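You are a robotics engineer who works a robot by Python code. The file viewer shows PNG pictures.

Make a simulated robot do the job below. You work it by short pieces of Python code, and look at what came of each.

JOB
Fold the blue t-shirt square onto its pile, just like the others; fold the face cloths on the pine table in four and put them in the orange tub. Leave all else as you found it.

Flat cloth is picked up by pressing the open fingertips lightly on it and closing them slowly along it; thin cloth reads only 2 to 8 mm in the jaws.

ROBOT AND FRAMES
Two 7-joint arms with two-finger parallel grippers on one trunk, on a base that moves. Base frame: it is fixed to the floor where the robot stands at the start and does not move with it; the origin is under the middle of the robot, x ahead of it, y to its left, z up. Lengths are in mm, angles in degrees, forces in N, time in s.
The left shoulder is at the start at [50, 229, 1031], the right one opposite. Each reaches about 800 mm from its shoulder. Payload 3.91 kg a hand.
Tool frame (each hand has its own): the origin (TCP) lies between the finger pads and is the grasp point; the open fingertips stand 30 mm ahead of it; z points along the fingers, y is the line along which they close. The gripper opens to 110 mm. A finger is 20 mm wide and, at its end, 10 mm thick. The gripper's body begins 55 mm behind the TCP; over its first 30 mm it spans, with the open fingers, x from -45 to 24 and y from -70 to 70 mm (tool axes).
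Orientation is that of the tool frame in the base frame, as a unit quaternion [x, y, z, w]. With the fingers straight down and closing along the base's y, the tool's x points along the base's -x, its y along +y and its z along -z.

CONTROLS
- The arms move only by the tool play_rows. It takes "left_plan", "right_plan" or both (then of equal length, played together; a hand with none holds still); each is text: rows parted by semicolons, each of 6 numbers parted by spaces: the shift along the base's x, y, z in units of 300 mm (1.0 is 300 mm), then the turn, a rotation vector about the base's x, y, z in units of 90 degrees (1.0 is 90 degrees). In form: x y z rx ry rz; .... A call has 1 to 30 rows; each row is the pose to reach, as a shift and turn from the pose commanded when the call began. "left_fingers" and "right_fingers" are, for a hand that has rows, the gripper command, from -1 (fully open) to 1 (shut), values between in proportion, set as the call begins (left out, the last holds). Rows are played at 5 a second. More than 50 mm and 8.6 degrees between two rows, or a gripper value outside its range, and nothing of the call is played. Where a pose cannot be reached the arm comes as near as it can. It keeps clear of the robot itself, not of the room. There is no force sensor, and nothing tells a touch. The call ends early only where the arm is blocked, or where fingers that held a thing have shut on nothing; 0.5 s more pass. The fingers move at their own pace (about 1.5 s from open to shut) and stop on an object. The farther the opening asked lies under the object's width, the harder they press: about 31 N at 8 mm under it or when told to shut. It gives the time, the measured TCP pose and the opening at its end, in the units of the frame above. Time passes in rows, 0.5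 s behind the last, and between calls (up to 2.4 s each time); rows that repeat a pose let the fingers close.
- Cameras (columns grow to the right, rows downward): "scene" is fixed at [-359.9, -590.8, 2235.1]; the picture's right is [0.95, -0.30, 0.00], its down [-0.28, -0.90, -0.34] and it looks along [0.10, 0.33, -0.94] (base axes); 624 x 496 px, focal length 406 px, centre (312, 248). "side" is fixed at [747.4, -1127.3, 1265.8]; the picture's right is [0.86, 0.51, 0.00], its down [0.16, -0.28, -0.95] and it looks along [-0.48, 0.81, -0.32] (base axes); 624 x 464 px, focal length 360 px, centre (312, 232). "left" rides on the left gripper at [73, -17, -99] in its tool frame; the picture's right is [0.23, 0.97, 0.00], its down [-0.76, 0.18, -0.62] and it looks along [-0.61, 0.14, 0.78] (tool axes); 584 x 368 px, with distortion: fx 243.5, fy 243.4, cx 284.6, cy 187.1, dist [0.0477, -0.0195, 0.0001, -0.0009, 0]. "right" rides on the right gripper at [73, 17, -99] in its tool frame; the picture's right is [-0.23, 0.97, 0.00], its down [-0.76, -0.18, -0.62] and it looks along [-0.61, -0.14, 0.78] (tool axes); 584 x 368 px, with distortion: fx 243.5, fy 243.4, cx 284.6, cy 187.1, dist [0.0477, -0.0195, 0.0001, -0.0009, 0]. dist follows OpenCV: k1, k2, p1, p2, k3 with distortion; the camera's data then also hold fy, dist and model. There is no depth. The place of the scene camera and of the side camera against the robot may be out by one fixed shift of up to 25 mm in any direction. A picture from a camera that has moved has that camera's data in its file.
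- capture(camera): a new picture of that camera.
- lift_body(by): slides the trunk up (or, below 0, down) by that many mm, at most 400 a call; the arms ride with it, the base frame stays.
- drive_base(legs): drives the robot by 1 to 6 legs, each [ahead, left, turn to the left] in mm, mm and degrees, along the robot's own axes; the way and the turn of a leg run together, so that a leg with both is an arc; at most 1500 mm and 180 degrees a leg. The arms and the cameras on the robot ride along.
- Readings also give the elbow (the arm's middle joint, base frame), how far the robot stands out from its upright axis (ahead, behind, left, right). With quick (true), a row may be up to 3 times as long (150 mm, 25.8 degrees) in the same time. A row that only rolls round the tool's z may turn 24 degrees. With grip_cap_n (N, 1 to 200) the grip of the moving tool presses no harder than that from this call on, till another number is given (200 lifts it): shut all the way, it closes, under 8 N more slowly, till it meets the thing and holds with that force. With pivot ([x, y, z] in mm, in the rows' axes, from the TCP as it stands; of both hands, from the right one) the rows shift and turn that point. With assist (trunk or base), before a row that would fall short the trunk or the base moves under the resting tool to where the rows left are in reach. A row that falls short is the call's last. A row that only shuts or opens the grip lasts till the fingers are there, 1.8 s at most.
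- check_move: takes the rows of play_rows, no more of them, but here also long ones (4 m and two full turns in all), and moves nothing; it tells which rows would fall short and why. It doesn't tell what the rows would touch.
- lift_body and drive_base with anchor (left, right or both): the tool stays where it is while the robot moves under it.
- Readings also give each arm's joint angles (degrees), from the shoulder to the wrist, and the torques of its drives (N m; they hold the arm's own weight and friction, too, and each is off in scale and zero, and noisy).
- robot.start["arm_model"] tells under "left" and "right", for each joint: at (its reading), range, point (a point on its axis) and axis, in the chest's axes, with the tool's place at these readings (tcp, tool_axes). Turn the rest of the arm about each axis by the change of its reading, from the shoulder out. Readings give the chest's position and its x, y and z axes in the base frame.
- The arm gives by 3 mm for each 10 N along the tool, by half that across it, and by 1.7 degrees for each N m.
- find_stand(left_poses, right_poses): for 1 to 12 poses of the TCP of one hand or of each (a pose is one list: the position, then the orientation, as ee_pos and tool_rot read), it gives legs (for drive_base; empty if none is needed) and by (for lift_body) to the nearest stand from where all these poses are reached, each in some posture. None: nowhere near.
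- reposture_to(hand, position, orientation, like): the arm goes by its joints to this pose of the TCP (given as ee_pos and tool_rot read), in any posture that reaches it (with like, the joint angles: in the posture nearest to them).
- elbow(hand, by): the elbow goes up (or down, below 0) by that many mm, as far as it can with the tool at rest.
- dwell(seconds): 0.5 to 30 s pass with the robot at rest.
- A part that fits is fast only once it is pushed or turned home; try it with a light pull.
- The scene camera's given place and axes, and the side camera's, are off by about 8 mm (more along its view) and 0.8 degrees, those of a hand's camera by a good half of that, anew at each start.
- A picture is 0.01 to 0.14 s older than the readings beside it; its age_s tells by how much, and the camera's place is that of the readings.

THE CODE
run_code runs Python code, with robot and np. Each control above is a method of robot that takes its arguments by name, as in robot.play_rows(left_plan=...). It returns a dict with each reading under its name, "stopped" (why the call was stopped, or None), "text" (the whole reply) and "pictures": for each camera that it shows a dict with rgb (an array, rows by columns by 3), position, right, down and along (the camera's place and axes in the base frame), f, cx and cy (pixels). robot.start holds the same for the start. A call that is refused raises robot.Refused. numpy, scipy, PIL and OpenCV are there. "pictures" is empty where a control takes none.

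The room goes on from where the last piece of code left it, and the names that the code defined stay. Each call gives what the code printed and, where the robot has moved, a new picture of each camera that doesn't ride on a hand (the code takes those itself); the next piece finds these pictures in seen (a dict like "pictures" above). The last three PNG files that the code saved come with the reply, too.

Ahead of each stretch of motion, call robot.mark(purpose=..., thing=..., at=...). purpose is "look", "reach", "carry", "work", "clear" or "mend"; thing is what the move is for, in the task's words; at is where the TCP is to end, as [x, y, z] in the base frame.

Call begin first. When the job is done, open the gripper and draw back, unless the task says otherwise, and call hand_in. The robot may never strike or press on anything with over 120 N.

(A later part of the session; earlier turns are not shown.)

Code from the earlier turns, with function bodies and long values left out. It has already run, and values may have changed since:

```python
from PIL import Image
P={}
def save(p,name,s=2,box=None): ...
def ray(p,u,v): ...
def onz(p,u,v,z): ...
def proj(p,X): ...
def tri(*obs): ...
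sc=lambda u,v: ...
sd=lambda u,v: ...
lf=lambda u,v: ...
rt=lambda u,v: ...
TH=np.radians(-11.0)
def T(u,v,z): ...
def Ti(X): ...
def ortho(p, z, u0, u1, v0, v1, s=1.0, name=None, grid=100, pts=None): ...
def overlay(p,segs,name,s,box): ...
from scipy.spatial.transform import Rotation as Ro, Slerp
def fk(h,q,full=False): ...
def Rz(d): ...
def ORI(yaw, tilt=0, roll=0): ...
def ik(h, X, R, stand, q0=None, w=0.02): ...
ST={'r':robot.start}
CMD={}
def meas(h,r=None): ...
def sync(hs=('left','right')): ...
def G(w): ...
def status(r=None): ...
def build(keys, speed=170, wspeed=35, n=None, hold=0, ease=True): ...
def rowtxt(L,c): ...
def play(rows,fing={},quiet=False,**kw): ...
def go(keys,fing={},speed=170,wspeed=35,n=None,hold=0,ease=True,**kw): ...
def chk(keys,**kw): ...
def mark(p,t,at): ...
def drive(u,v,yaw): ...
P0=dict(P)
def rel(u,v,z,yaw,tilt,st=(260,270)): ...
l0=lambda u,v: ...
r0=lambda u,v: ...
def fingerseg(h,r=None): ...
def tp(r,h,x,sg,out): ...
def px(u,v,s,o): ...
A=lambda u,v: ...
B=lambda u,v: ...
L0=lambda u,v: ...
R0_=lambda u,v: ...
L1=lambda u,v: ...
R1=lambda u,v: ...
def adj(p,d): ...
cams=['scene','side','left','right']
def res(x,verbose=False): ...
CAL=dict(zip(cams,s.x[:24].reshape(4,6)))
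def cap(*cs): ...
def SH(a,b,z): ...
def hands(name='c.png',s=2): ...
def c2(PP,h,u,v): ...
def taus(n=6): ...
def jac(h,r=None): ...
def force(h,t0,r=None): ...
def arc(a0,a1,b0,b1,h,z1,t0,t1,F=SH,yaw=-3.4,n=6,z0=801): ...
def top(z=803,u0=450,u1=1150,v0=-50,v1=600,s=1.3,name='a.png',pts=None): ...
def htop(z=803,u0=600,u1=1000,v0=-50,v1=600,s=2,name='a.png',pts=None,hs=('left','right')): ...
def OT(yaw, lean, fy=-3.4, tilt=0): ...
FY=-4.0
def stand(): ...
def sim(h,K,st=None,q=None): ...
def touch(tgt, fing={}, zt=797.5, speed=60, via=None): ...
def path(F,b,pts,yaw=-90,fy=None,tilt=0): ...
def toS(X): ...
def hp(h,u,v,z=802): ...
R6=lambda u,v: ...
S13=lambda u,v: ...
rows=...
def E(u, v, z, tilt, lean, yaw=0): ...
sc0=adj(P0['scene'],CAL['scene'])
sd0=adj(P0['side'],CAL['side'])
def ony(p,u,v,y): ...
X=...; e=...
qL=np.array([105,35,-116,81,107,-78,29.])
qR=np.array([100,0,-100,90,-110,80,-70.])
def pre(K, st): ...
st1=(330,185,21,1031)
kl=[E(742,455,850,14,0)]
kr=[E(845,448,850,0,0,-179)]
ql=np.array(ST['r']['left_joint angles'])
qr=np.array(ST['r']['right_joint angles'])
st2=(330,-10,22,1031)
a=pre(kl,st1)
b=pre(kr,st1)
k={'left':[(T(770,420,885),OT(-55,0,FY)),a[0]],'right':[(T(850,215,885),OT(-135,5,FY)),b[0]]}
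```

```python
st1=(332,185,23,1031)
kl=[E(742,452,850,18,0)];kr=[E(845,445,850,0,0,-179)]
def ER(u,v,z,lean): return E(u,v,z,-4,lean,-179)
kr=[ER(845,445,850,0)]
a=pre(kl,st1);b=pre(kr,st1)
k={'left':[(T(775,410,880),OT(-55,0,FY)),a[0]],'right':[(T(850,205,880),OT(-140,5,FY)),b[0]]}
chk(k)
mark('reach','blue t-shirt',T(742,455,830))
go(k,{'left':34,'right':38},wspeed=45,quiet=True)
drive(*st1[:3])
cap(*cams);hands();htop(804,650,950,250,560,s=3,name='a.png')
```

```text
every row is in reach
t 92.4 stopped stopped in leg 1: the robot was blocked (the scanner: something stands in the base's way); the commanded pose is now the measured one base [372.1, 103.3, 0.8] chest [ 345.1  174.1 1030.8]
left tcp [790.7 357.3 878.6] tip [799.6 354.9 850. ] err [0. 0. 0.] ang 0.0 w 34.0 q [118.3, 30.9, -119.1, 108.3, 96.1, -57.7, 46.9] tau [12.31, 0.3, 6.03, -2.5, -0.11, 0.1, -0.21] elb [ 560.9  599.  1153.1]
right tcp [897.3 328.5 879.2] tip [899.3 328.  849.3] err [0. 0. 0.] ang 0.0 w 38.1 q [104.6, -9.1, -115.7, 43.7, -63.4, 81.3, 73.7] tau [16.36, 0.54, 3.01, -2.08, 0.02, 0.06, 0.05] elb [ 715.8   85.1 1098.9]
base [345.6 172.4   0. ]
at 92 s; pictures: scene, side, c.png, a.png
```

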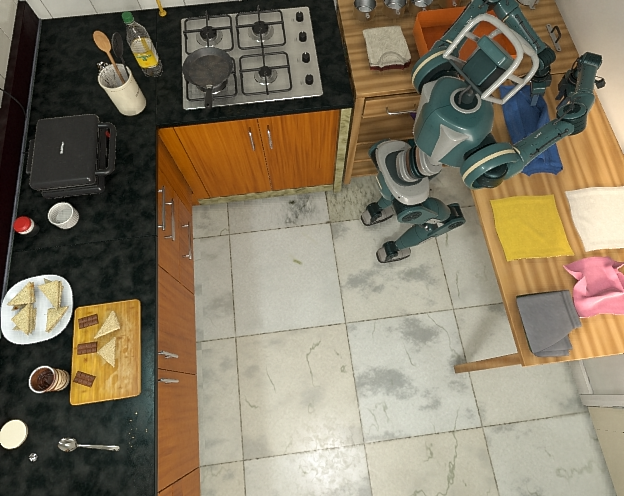

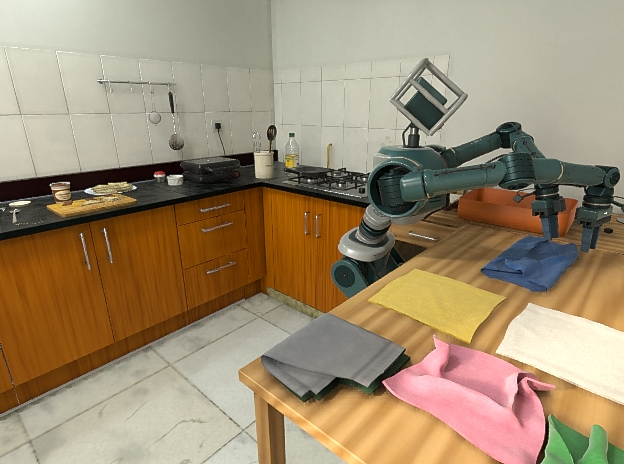

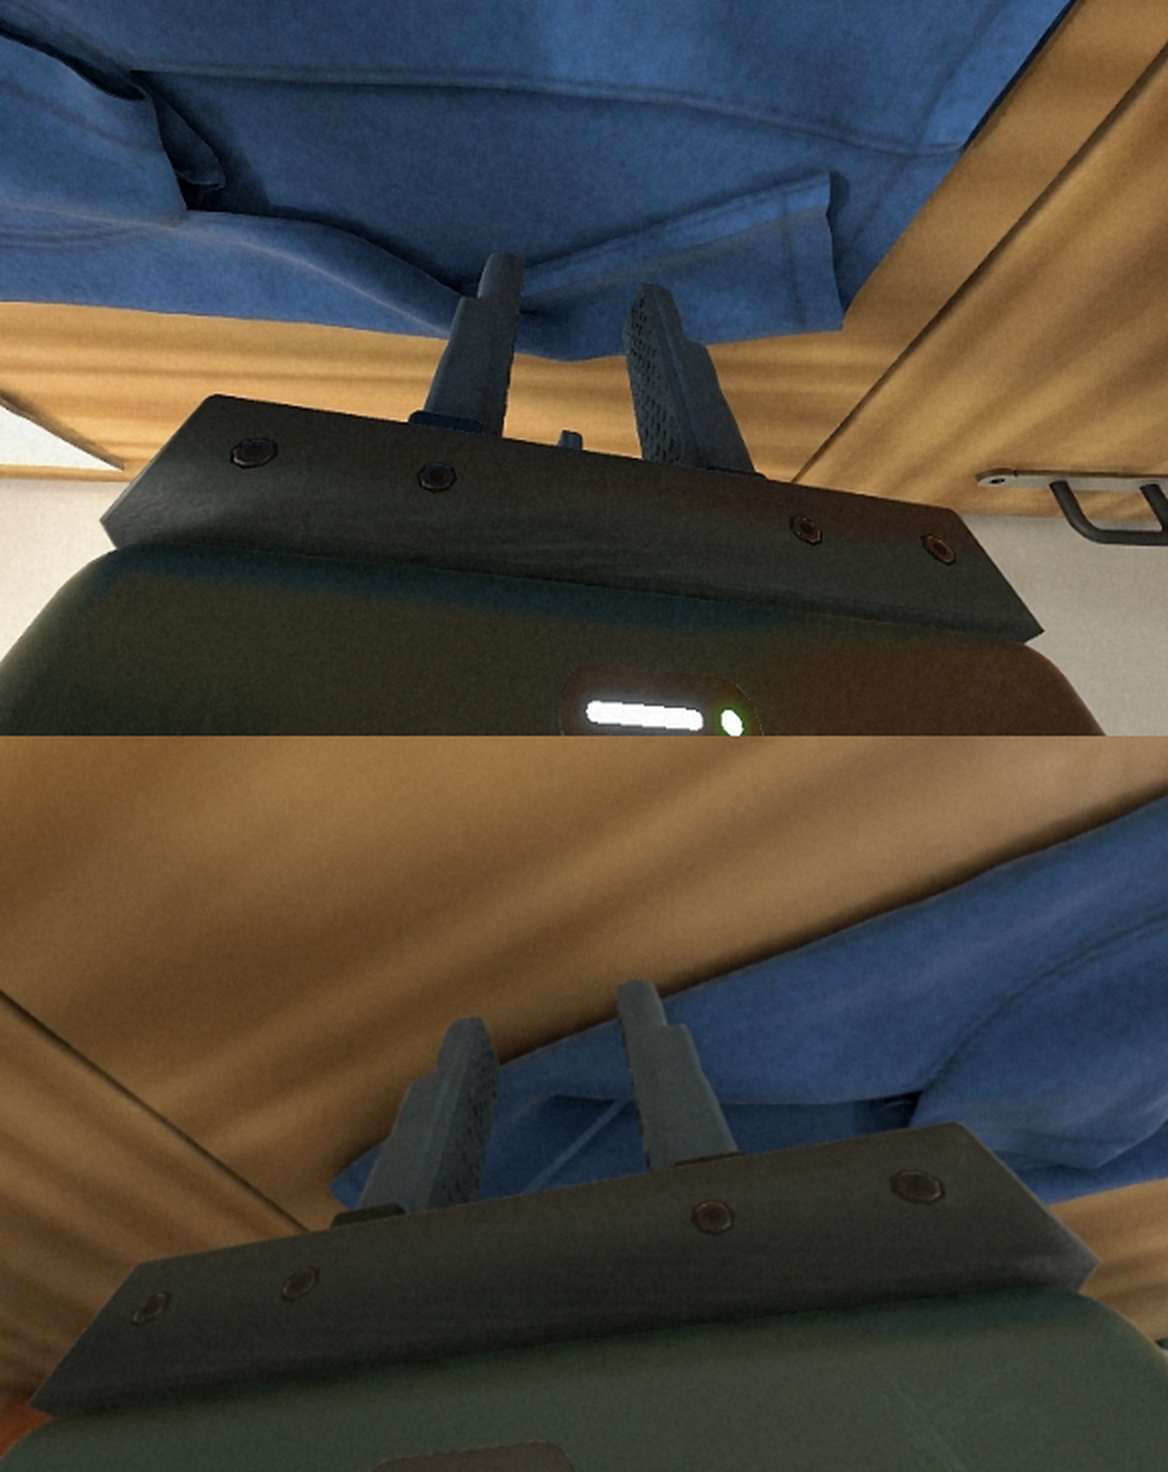

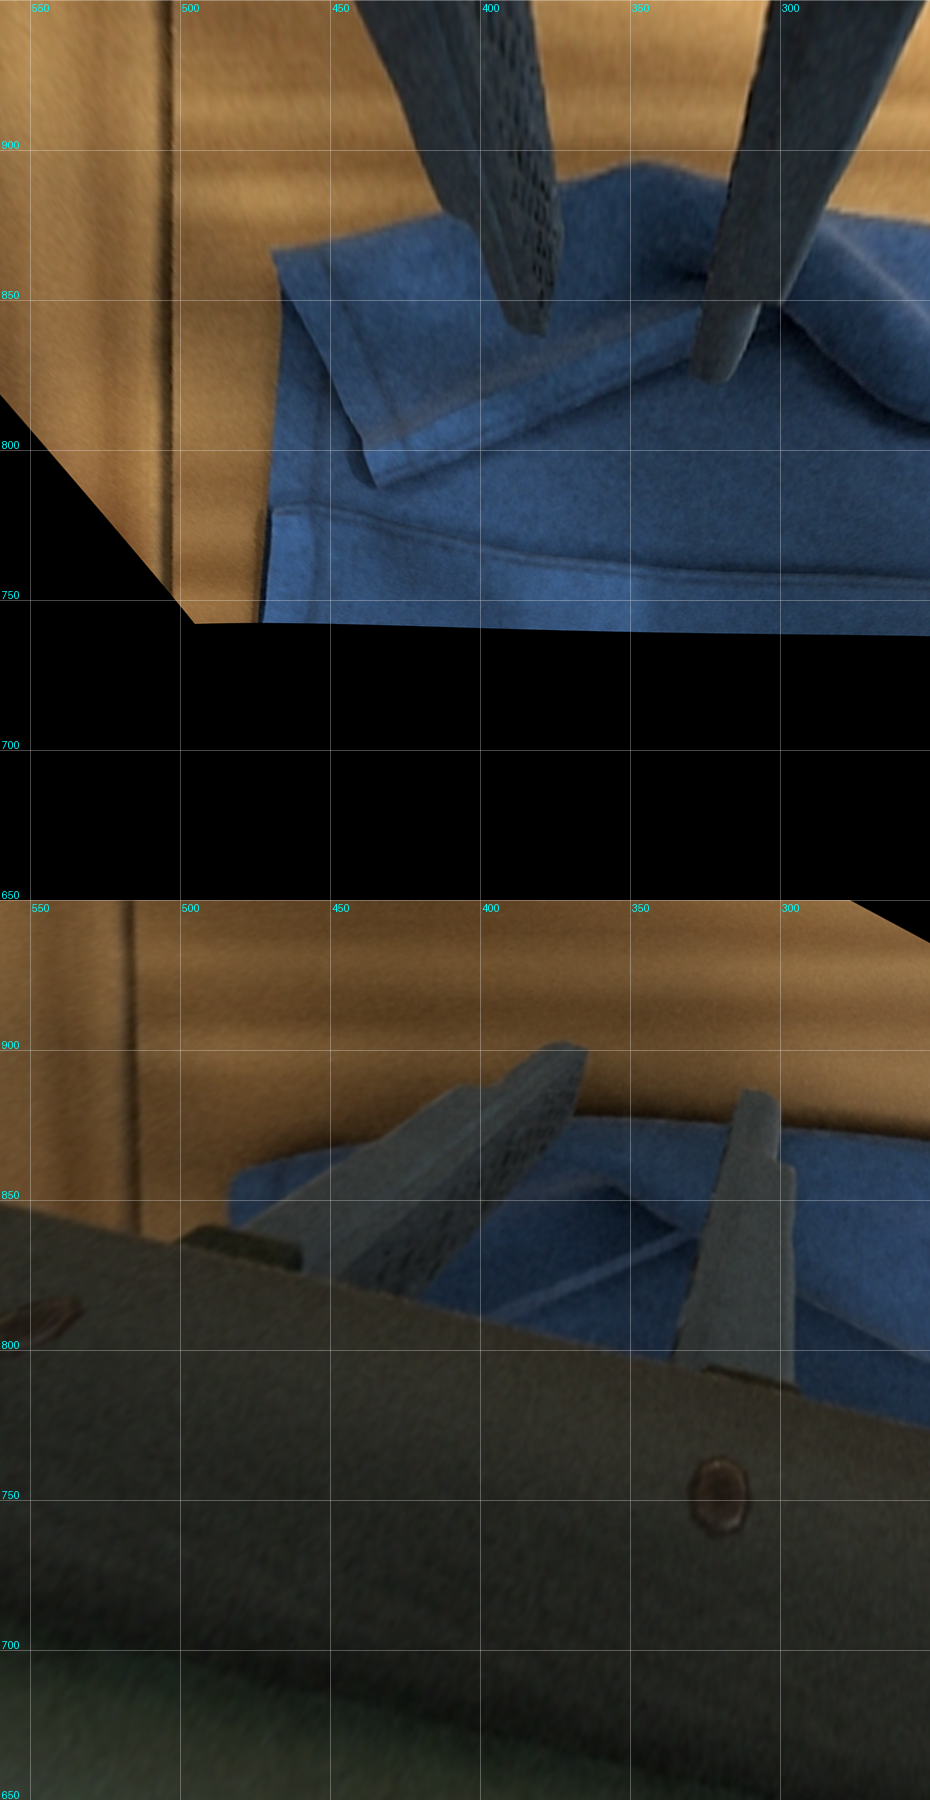

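```python
mark('reach','blue t-shirt',T(742,455,830))
r=drive(343,168,23.5)
cap(*cams);hands();htop(804,650,950,330,560,s=3,name='a.png')
k={'left':[E(742,455,800,18,-3)],'right':[ER(845,450,800,-2)]}
chk(k)
```

```text
t 94.5 stopped stopped in leg 1: the robot was blocked (the scanner: something stands in the base's way); the commanded pose is now the measured one base [372.1, 103.3, 1.0] chest [ 345.1  174.1 1030.8]
left tcp [790.  359.  878.6] tip [798.9 356.6 850. ] err [0. 0. 0.] ang 0.0 w 34.0 q [118.3, 30.9, -119.1, 108.3, 96.1, -57.7, 46.9] tau [12.26, 0.15, 5.97, -2.57, -0.1, 0.09, -0.21] elb [ 558.7  599.5 1153.1]
right tcp [896.7 330.6 879.1] tip [898.7 330.  849.2] err [0. 0. 0.] ang 0.0 w 38.1 q [104.6, -9.1, -115.7, 43.7, -63.4, 81.3, 73.7] tau [16.08, 0.49, 3.36, -2.43, 0.06, 0.09, 0.08] elb [ 716.7   86.1 1099. ]
base [345.6 172.4   0. ]
right hand would fall short: row 4, 5, 6 (row 4: joint 2 at its end (1 is at the shoulder); short by 20.0 mm and 2.0 degrees; no clear posture reaches the last pose from here; it does with the base 200.0 mm ahead and 0.0 to the left; with assist the robot looks for a place from which the rows are in reach)
at 94 s; pictures: scene, side, c.png, a.png
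```

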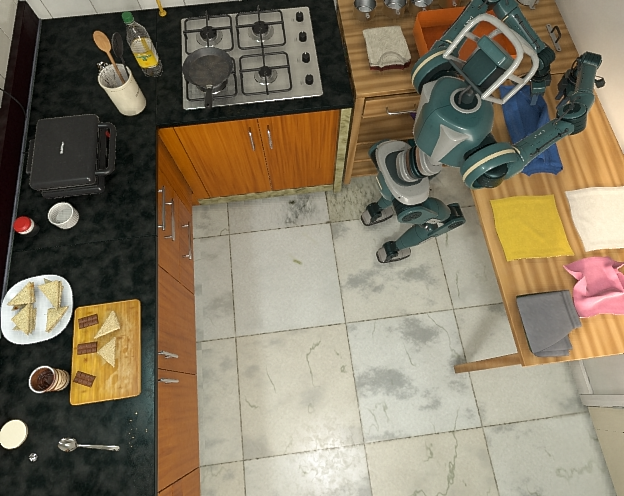

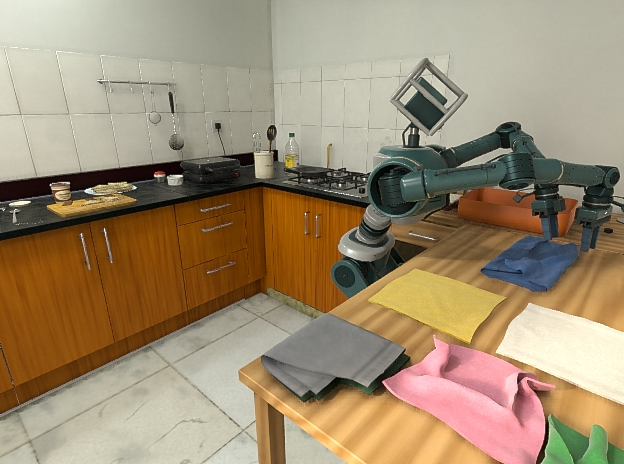

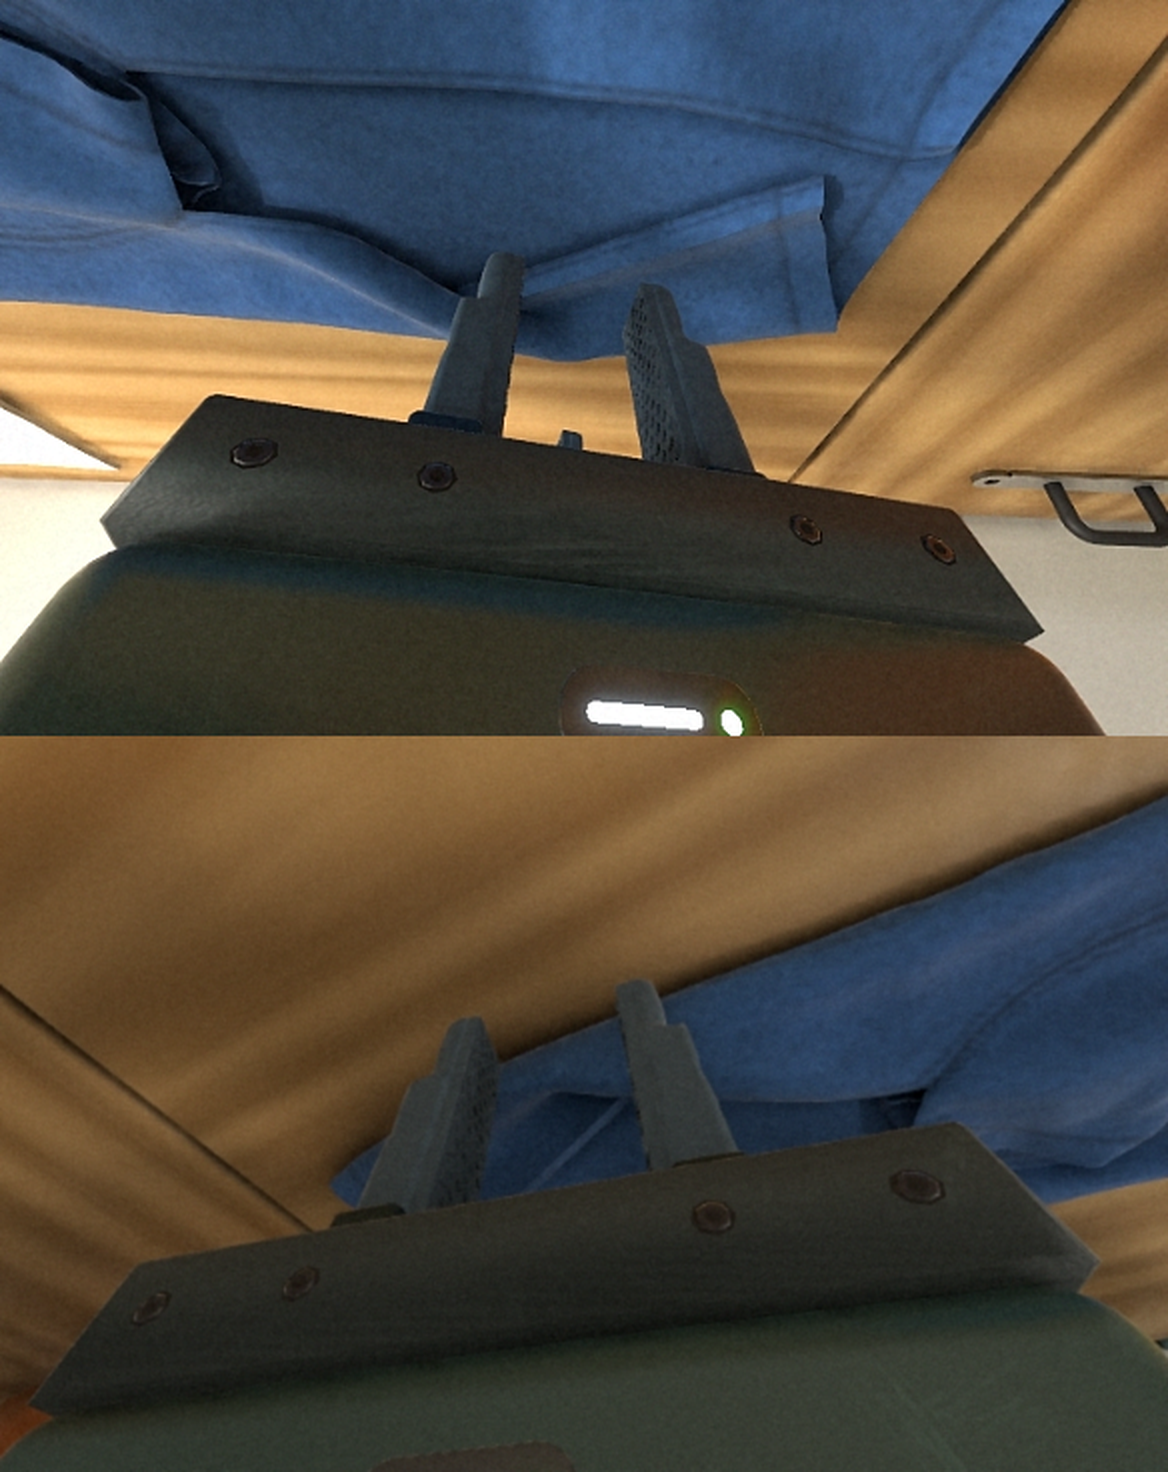

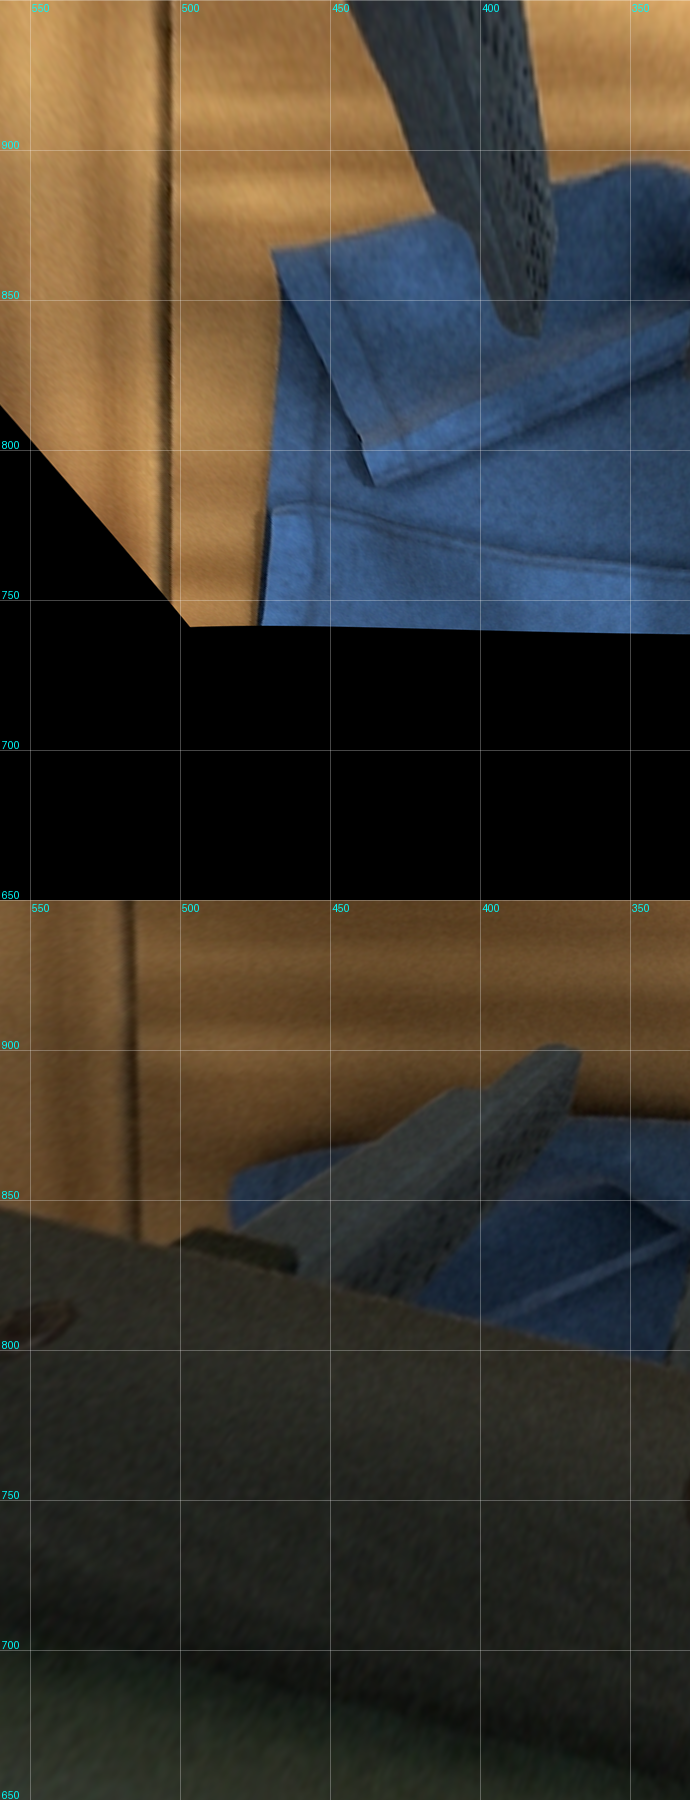

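```python
def EE(u,v,z,tilt,lean,yaw=0,flip=False):
    # tilt>0: fingers point along +u turned by yaw; flip: camera on the far side
    ax=Rz(np.degrees(TH)+FY)@np.array([1.,0,0])
    R=ORI(FY+yaw,tilt)
    if flip: R=R@Rz(180)
    return (T(u,v,z),Ro.from_rotvec(ax*np.radians(lean)).as_matrix()@R)
for yw,t,tl in [(10,10,25),(15,12,28),(20,12,28),(20,16,32),(10,16,32)]:
    print(yw,t,tl);sim('right',[EE(846,449,800,t,-1,yw,True)])
    chk({'left':[EE(744,455,800,tl,-2)],'right':[EE(846,449,800,t,-1,yw,True)]})
```

```text
10 10 25
right [846. 449. 800.] [  88.  -21.  -90.   40. -101.   83.   67.] 12.8 3.4 [ 690.5  146.1 1021.6]
right hand would fall short: row 5, 6 (row 5: joint 2 at its end (1 is at the shoulder); short by 25.0 mm and 4.0 degrees; no clear posture reaches the last pose from here; it does with the base 0.0 mm ahead and 100.0 to the left and the trunk moved by -150.0; with assist the robot looks for a place from which the rows are in reach)
15 12 28
right [846. 449. 800.] [  88.  -21.  -90.   40. -103.   82.   63.] 9.2 2.5 [ 690.5  146.1 1020.7]
right hand would fall short: row 5, 6 (row 5: joint 2 at its end (1 is at the shoulder); short by 10.0 mm and 2.0 degrees; no clear posture reaches the last pose from here; it does with the base 0.0 mm ahead and 100.0 to the left and the trunk moved by -150.0; with assist the robot looks for a place from which the rows are in reach)
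20 12 28
right [846. 449. 800.] [  88.  -21.  -90.   40. -102.   81.   58.] 7.4 2.0 [ 690.5  146.1 1020.9]
right hand would fall short: row 5, 6 (row 5: joint 2 at its end (1 is at the shoulder); short by 4.0 mm and 1.0 degrees; no clear posture reaches the last pose from here; it does with the base 0.0 mm ahead and 100.0 to the left and the trunk moved by -150.0; with assist the robot looks for a place from which the rows are in reach)
20 16 32
right [846. 449. 800.] [  88.  -21.  -90.   42. -106.   81.   60.] 2.8 0.8 [ 690.5  146.1 1019.2]
every row is in reach
10 16 32
right [846. 449. 800.] [  87.  -21.  -90.   43. -108.   82.   71.] 7.7 2.1 [ 690.4  146.  1018.2]
right hand would fall short: row 5, 6 (row 5: joint 2 at its end (1 is at the shoulder); short by 5.0 mm and 1.0 degrees; no clear posture reaches the last pose from here; it does with the base 0.0 mm ahead and 100.0 to the left and the trunk moved by -150.0; with assist the robot looks for a place from which the rows are in reach)
at 94 s; pictures: scene, side
```

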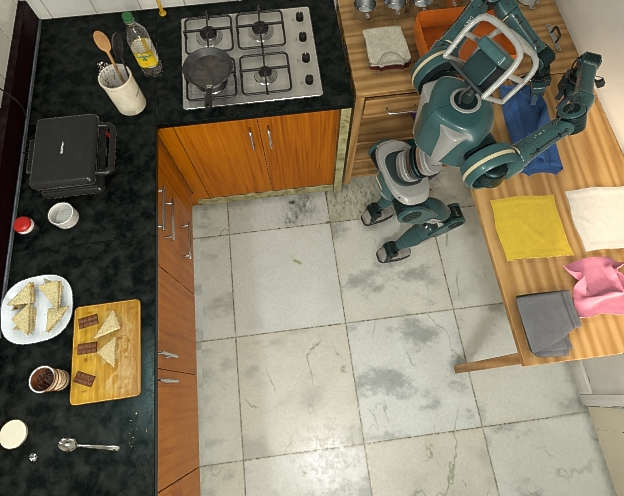

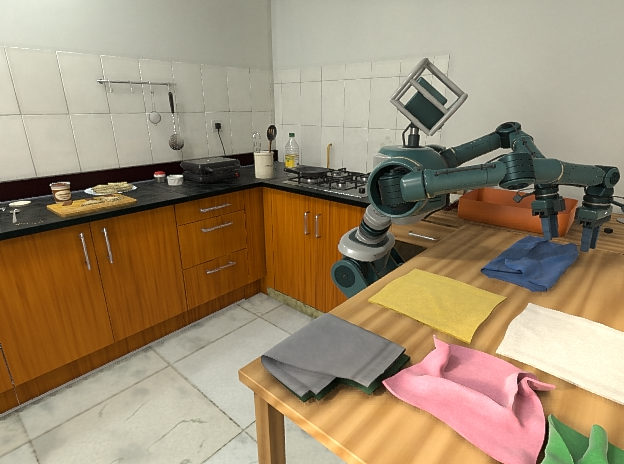

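```python
mark('reach','blue t-shirt',T(730,455,830))
LH=lambda u,v,z,l=-2,t=32: EE(u,v,z,t,l)
RH=lambda u,v,z,l=-1,t=17,y=22: EE(u,v,z,t,l,y,True)
k={'left':[LH(752,440,850),LH(748,452,822)],'right':[RH(858,432,850),RH(852,449,822)]}
chk(k);go(k,speed=130)
cap(*cams);hands()
def tipdots(h,z):
    x,R=meas(h);w=ST['r'][h+'_grip_width'];return [Ti(x+R@np.array([a,s*(w/2+o),30])) for a in(-10,10) for s in(-1,1) for o in(0,10)]
Image.fromarray(np.hstack([np.array(ortho(P[h],805,690,900,380,530,4,None,50,tipdots(h,0))) for h in('left','right')])).save('a.png')
```

```text
every row is in reach
t 96.6 stopped None base [372.1, 103.3, 1.0] chest [ 345.1  174.1 1031. ]
left tcp [732.4 453.9 847.4] tip [748.2 451.9 821.9] err [ 0.2 -0.1 -0. ] ang 0.2 w 34.0 q [116.0, 58.4, -124.4, 130.3, 63.6, -53.7, 65.6] tau [9.78, -2.17, 5.86, -1.17, -0.22, 0.09, -0.23] elb [ 454.4  691.5 1097.9]
right tcp [844.  446.2 850.5] tip [852.3 448.4 821.8] err [ 0.3 -0.6 -0.2] ang 0.2 w 38.1 q [98.1, -23.5, -108.1, 39.2, -83.3, 73.9, 56.8] tau [15.16, 0.87, 2.44, -1.07, -0.12, -0.11, 0.14] elb [ 680.9  154.7 1064.1]
at 97 s; pictures: scene, side, c.png, a.png
```

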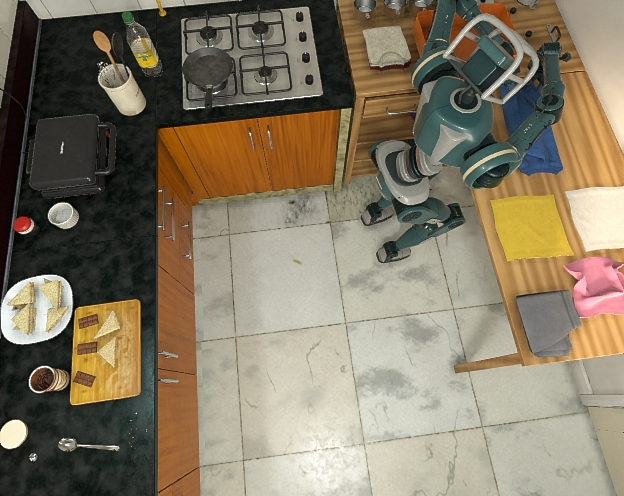

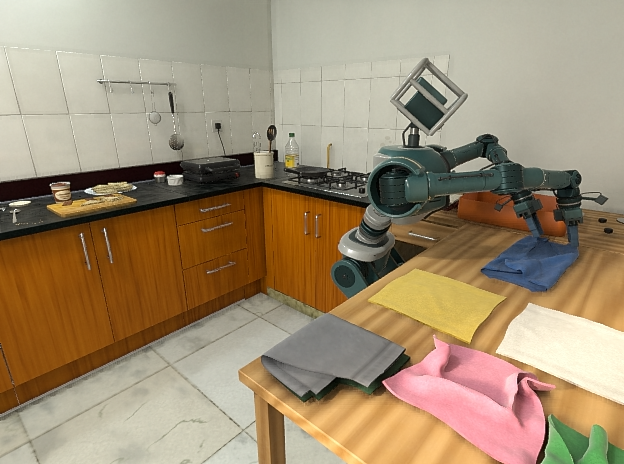

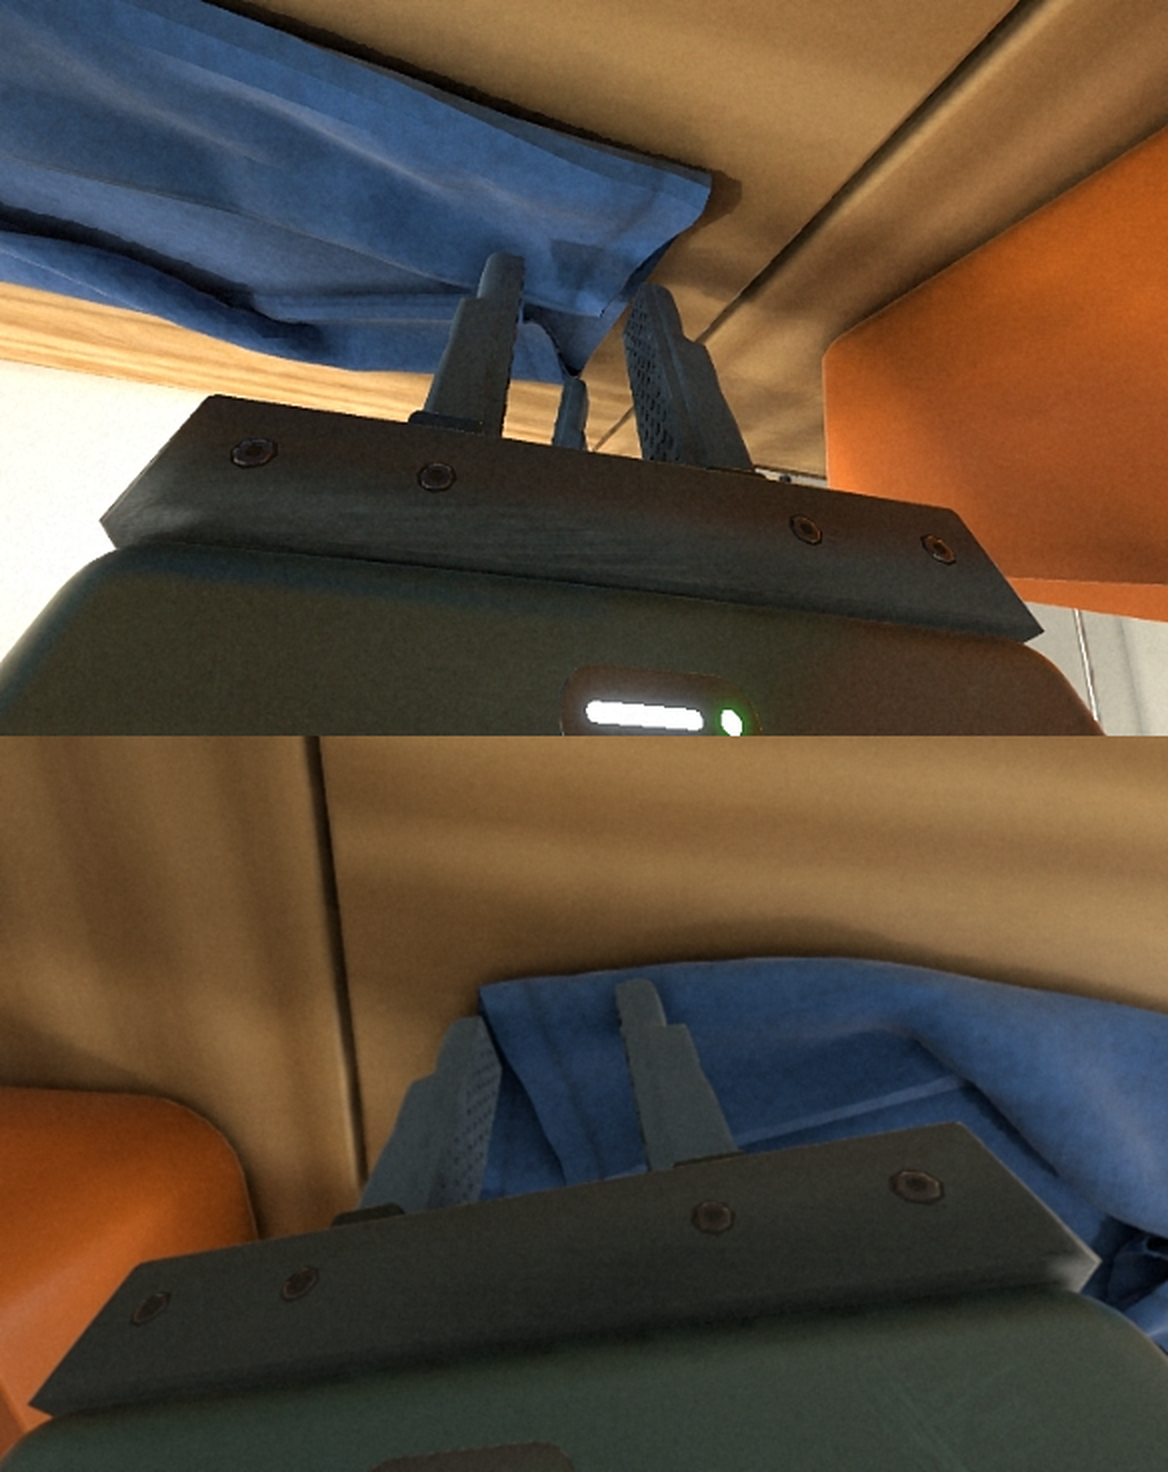

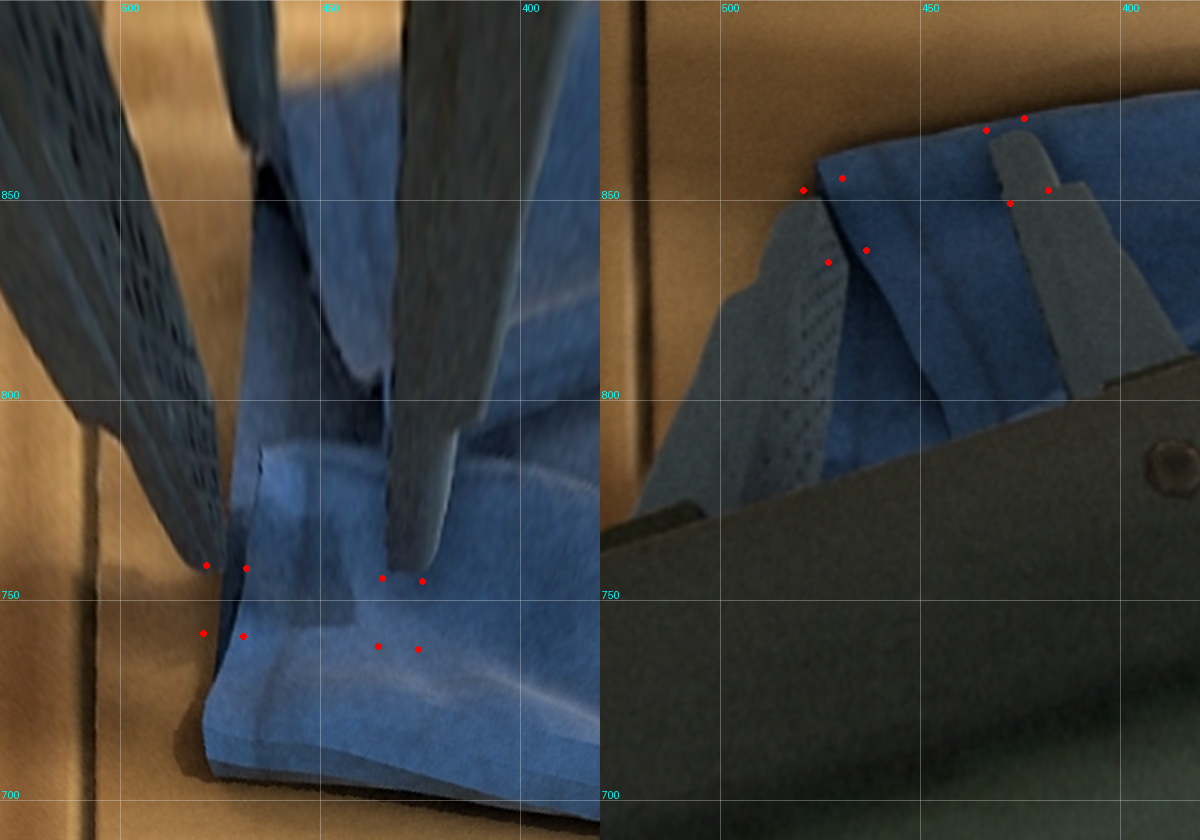

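```python
def errz(h): return meas(h)[0][2]-CMD[h][0][2]
def tipc(h): return CMD[h][0]+30*CMD[h][1][:,2]
def settle(hs,want=2.5,tol=0.9):
    for i in range(3):
        d={h:errz(h)-want for h in hs}
        bad=[h for h in hs if abs(d[h])>tol]
        if not bad: break
        go({h:[(tipc(h)+[0,0,d[h] if errz(h)>0.9 else -3],CMD[h][1])] for h in bad},n=1,quiet=True)
    print('press',{h:round(errz(h),1) for h in hs})
def pinch(shift,n=6,cap_n=20,wmax=9):
    go({h:[(tipc(h)+d,CMD[h][1])] for h,d in shift.items()},{h:0 for h in shift},n=n,ease=False,hold=1,quiet=True,grip_cap_n=cap_n)
    w0={h:ST['r'][h+'_grip_width'] for h in shift};print('w',w0,ST['r']['t'])
    for i in range(2):
        if max(w0.values())<=wmax: break
        play({h:[CMD[h]]*2 for h in shift},quiet=True)
        w={h:ST['r'][h+'_grip_width'] for h in shift};print('w',w,ST['r']['t'])
        if max(w0[h]-w[h] for h in w)<1: break
        w0=w
k={'left':[LH(743,451,812),LH(743,451,803.5)],'right':[RH(852,446,812),RH(852,446,803)]}
go(k,speed=50)
settle(['left','right'])
cap('left','right');hands('b.png')
mark('work','blue t-shirt',T(730,440,830))
pinch({'left':T(0,-11,0),'right':T(3,-12,0)},wmax=11)
status();cap('left','right');hands()
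```

```text
t 97.7 stopped None base [372.1, 103.4, 1.0] chest [ 344.6  173.7 1031.3]
left tcp [727.3 452.9 831.8] tip [743.1 450.9 806.4] err [ 0.1 -0.1  2.9] ang 0.3 w 34.3 q [113.2, 58.6, -125.0, 131.1, 58.9, -53.2, 68.0] tau [7.44, -1.67, 3.81, -0.08, 0.24, -0.07, -0.14] elb [ 457.1  692.8 1089.8]
right tcp [843.3 443.8 834.9] tip [851.7 445.9 806.2] err [-0.4 -0.   3.2] ang 0.2 w 38.1 q [96.6, -22.9, -109.2, 40.6, -84.2, 72.3, 58.0] tau [11.8, -0.48, 1.71, -0.93, 0.12, 0.22, 0.12] elb [ 683.5  152.3 1057.1]
press {'left': np.float64(2.9), 'right': np.float64(3.2)}
w {'left': 3.1, 'right': 5.1} 99.6
t 99.6 stopped None base [372.1, 103.3, 1.0] chest [ 344.5  173.6 1031.1]
left tcp [727.8 441.7 830.9] tip [743.7 439.8 805.6] err [ 0.6 -0.3  2. ] ang 0.4 w 3.1 q [112.2, 56.6, -124.1, 131.6, 57.4, -54.3, 71.3] tau [7.35, -1.87, 3.85, -0.57, 0.33, -0.07, -0.24] elb [ 467.2  688.7 1091.2]
right tcp [847.1 430.7 834.7] tip [855.4 432.8 806. ] err [ 0.4 -1.   3. ] ang 0.3 w 5.1 q [97.5, -19.9, -109.3, 44.9, -84.3, 72.0, 59.3] tau [12.31, -0.37, 2.09, -1.06, -0.05, -0.22, 0.13] elb [ 693.2  138.9 1062. ]
at 100 s; pictures: scene, side, b.png, c.png
```

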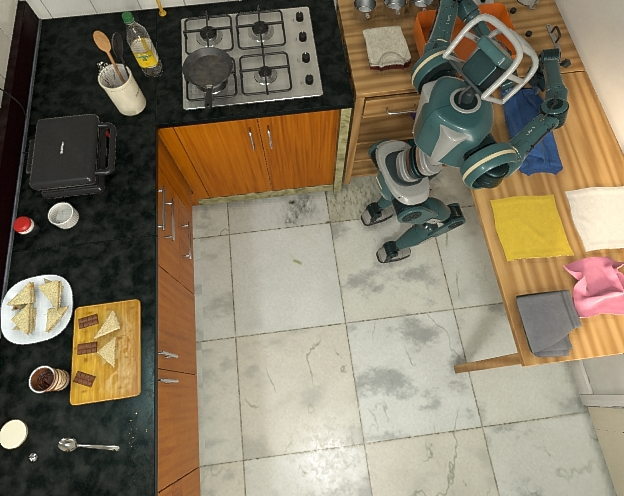

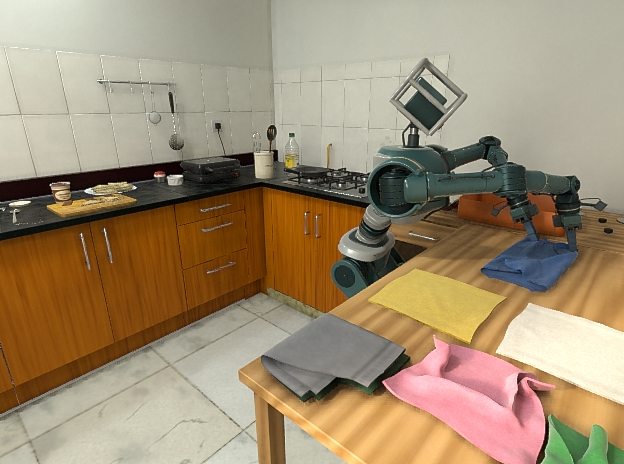

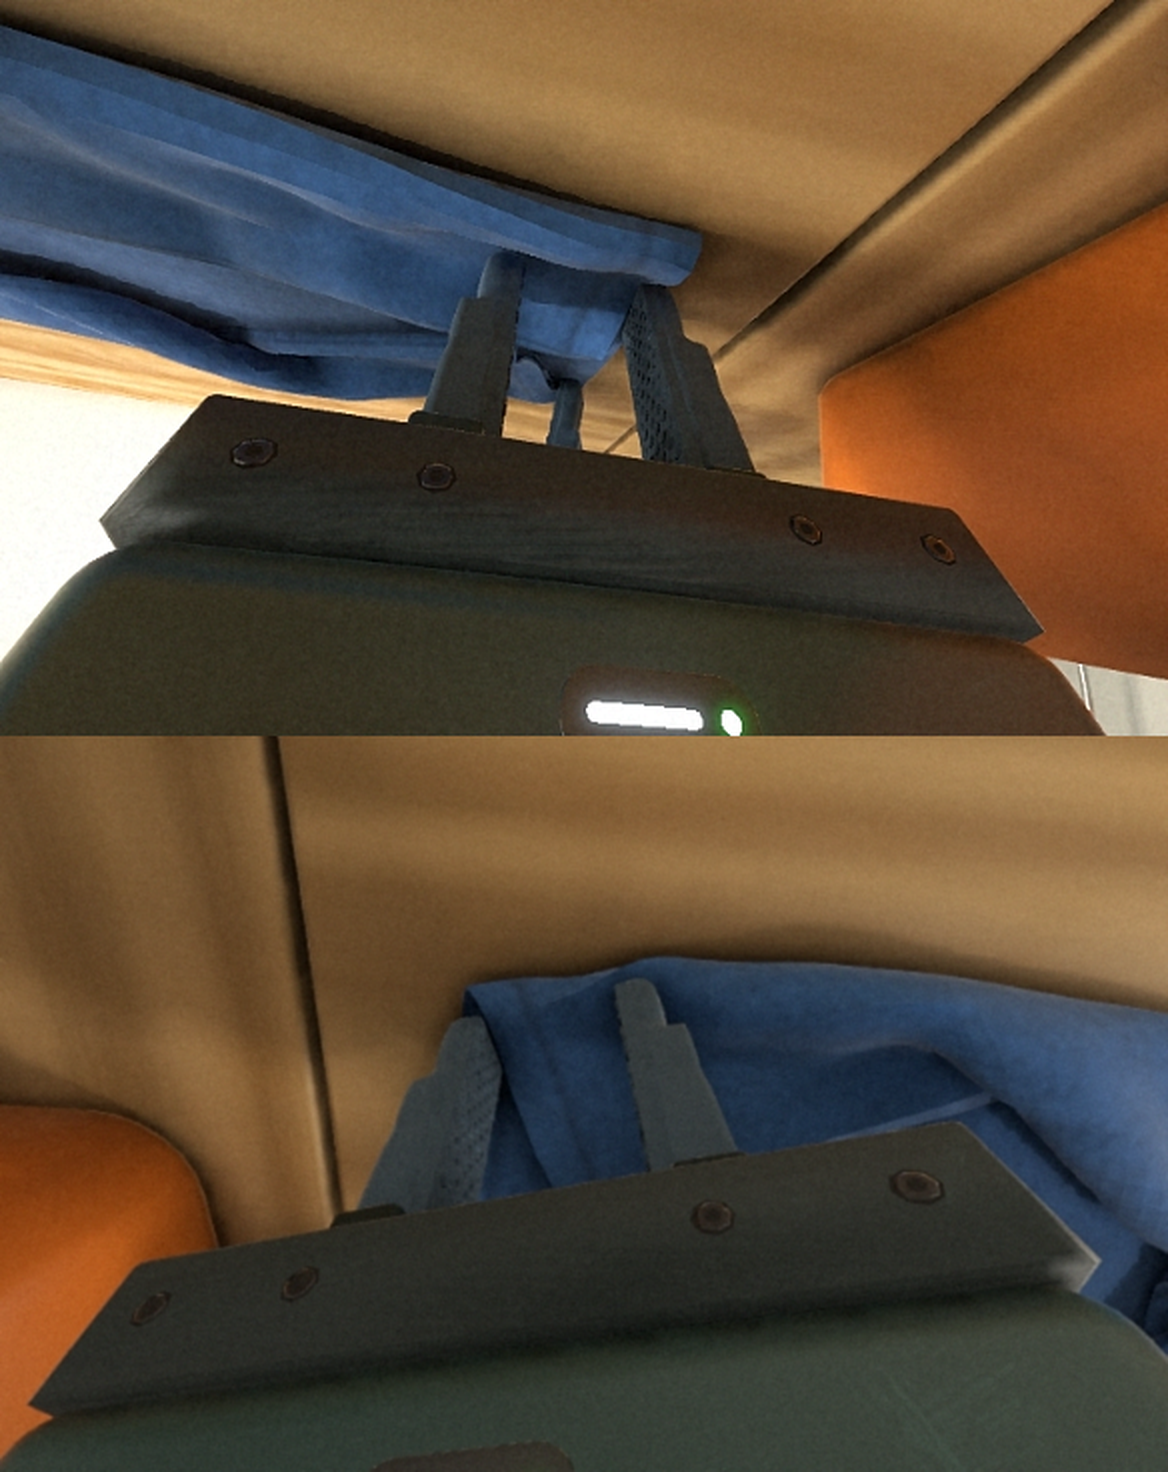

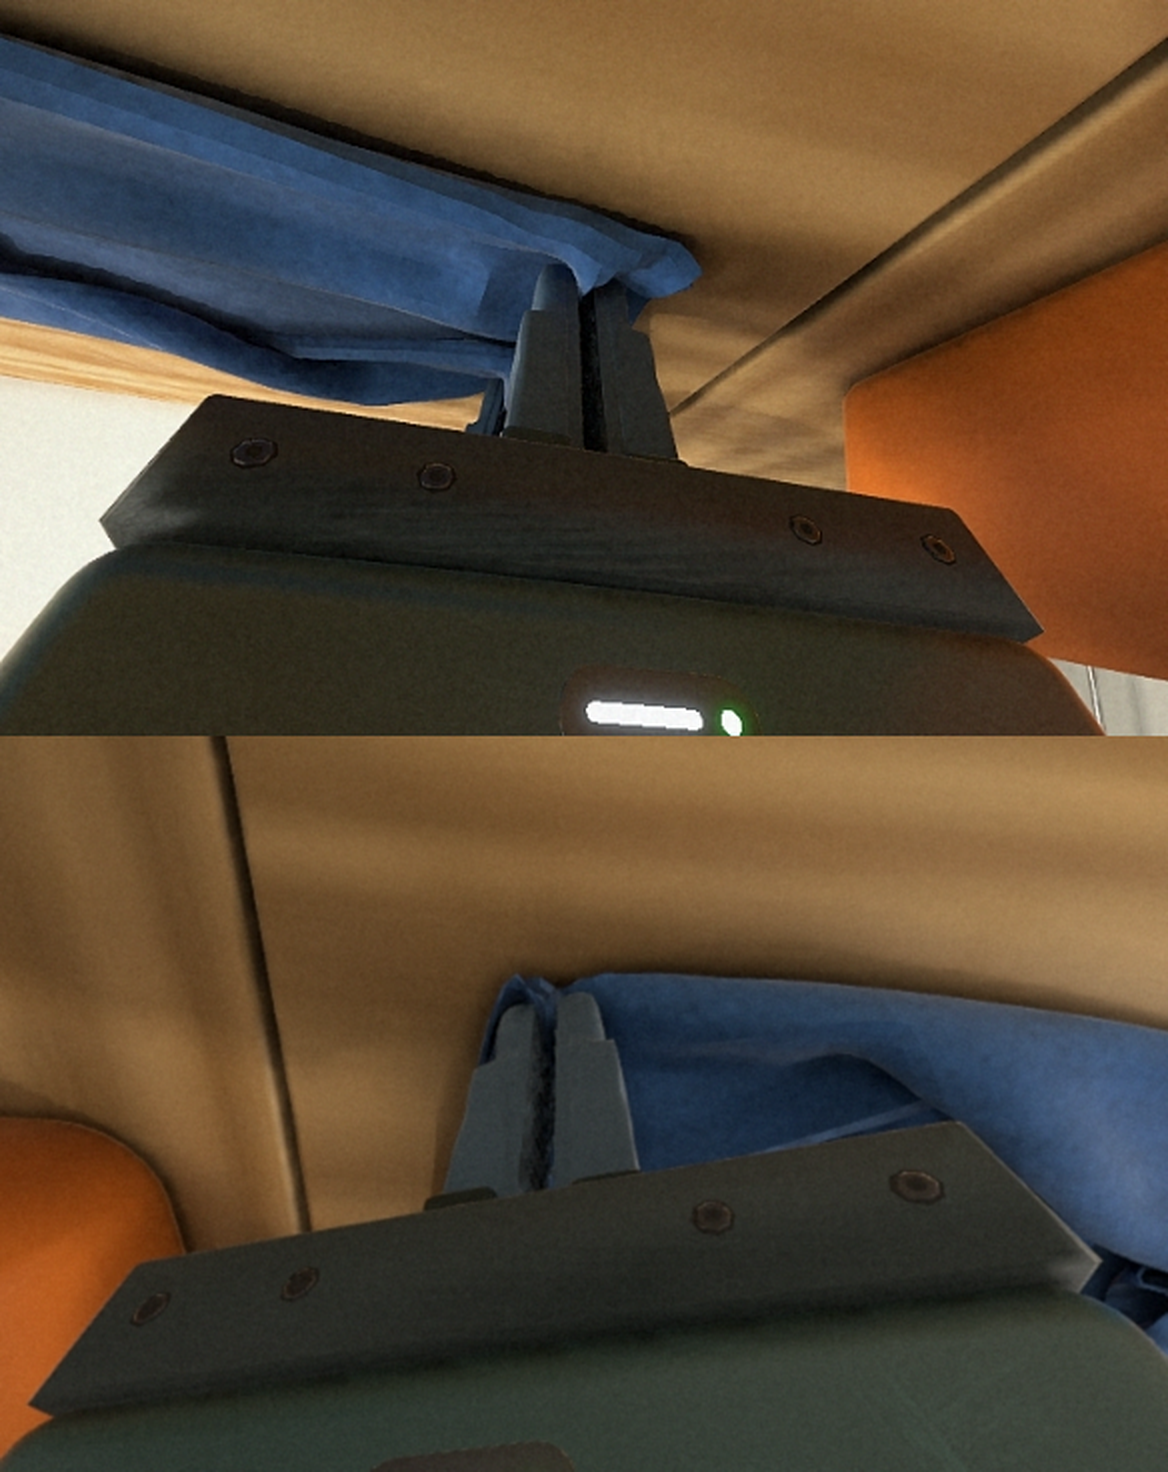

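```python
up={'left':[LH(738,352,892,4,27),LH(732,266,970,12,22)],'right':[RH(849,346,892,4,10,20),RH(843,259,970,12,4,18)]}
dn={'left':[LH(727,185,908,24,20),LH(722,112,838,34,18)],'right':[RH(838,178,908,24,2,16),RH(833,105,838,34,0,14)]}
chk({h:up[h]+dn[h] for h in up})
mark('work','blue t-shirt',T(720,262,998))
go(up,speed=130)
cap(*cams);hands();save(P['side'],'b.png',5,(400,130,624,320))
for st in [stand(),(345,60,12,1031),(345,20,10,1031),(345,0,0,1031)]:
    print(st);sim('left',[up['left'][1],dn['left'][1]],st);sim('right',[up['right'][1],dn['right'][1]],st)
```

```text
left hand would fall short: row 15, 16, 17 (row 15: joint 2, 6 at its end (1 is at the shoulder); short by 6.0 mm and 1.0 degrees; no clear posture reaches the last pose from here; it does with the base -71.0 mm ahead and -71.0 to the left and the trunk moved by 150.0; with assist the robot looks for a place from which the rows are in reach)
t 102.6 stopped None base [372.1, 103.4, 1.0] chest [ 345.   174.  1031.4]
left tcp [720.6 260.9 997.3] tip [732.2 265.8 970.1] err [ 0.2 -0.1  0.1] ang 0.1 w 3.1 q [130.2, 14.4, -101.3, 111.8, 102.1, -82.5, 75.3] tau [9.63, 2.51, 5.02, -3.69, -0.42, -0.17, -0.23] elb [ 565.3  513.4 1224.9]
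right tcp [840.2 251.9 999.7] tip [842.6 258.6 970.5] err [-0.4 -0.4  0.6] ang 0.3 w 4.8 q [113.5, 20.6, -95.4, 83.2, -69.6, 81.9, 60.8] tau [13.7, -0.5, 5.61, -2.22, 0.13, -0.04, 0.05] elb [ 727.2  -72.6 1148. ]
(np.float64(345.0), np.float64(174.0), 12.0, np.float64(1031.4))
left [732. 266. 970.] [ 130.   14. -101.  112.  102.  -82.   75.] 0.0 0.0 [ 565.1  513.4 1225.3]
left [722. 112. 838.] [  92.  -21.  -93.   86.   71. -113.   80.] 22.3 6.1 [ 649.2  340.2 1038.9]
right [843. 259. 970.] [113.  21. -95.  83. -70.  82.  61.] 0.0 0.0 [ 727.7  -72.3 1147.8]
right [833. 105. 838.] [ 96.  62. -99. 110. -71.  55.  43.] 0.0 0.0 [ 654.9 -264.9 1044.6]
(345, 60, 12, 1031)
left [732. 266. 970.] [ 131.   35. -106.  121.   98.  -83.   63.] 0.0 0.0 [ 511.4  496.2 1199.8]
left [722. 112. 838.] [ 118.  -14. -113.  101.   95.  -90.   86.] 0.0 0.0 [ 624.7  258.4 1163.9]
right [843. 259. 970.] [112.  -1. -95.  59. -69.  83.  59.] 0.0 0.0 [ 718.3  -68.4 1143.2]
right [833. 105. 838.] [ 95.  43. -98. 104. -78.  51.  59.] 0.0 0.0 [ 716.5 -296.8 1049.5]
(345, 20, 10, 1031)
left [732. 266. 970.] [ 132.   45. -108.  123.   96.  -84.   58.] 0.0 0.0 [ 493.2  487.6 1181.9]
left [722. 112. 838.] [ 117.   -5. -114.  109.   91.  -91.   88.] 0.0 0.0 [ 635.   258.8 1164.3]
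right [843. 259. 970.] [110. -14. -95.  42. -69.  85.  53.] 0.0 0.0 [ 690.5  -54.3 1132.8]
right [833. 105. 838.] [ 94.  33. -97.  98. -79.  51.  62.] 0.0 0.0 [ 726.3 -300.6 1047.5]
(345, 0, 0, 1031)
left [732. 266. 970.] [ 136.   63. -109.  131.   95.  -93.   58.] 0.0 0.0 [ 510.8  495.9 1139.8]
left [722. 112. 838.] [ 114.   10. -115.  120.   89.  -97.   95.] 0.0 0.0 [ 679.3  264.4 1150.9]
right [843. 259. 970.] [109. -21. -90.  44. -72.  77.  52.] 28.9 7.7 [ 661.7  -99.2 1123.4]
right [833. 105. 838.] [ 91.  15. -94.  84. -77.  54.  55.] 0.0 0.0 [ 699.4 -290.7 1036.7]
at 103 s; pictures: scene, side, c.png, b.png
```

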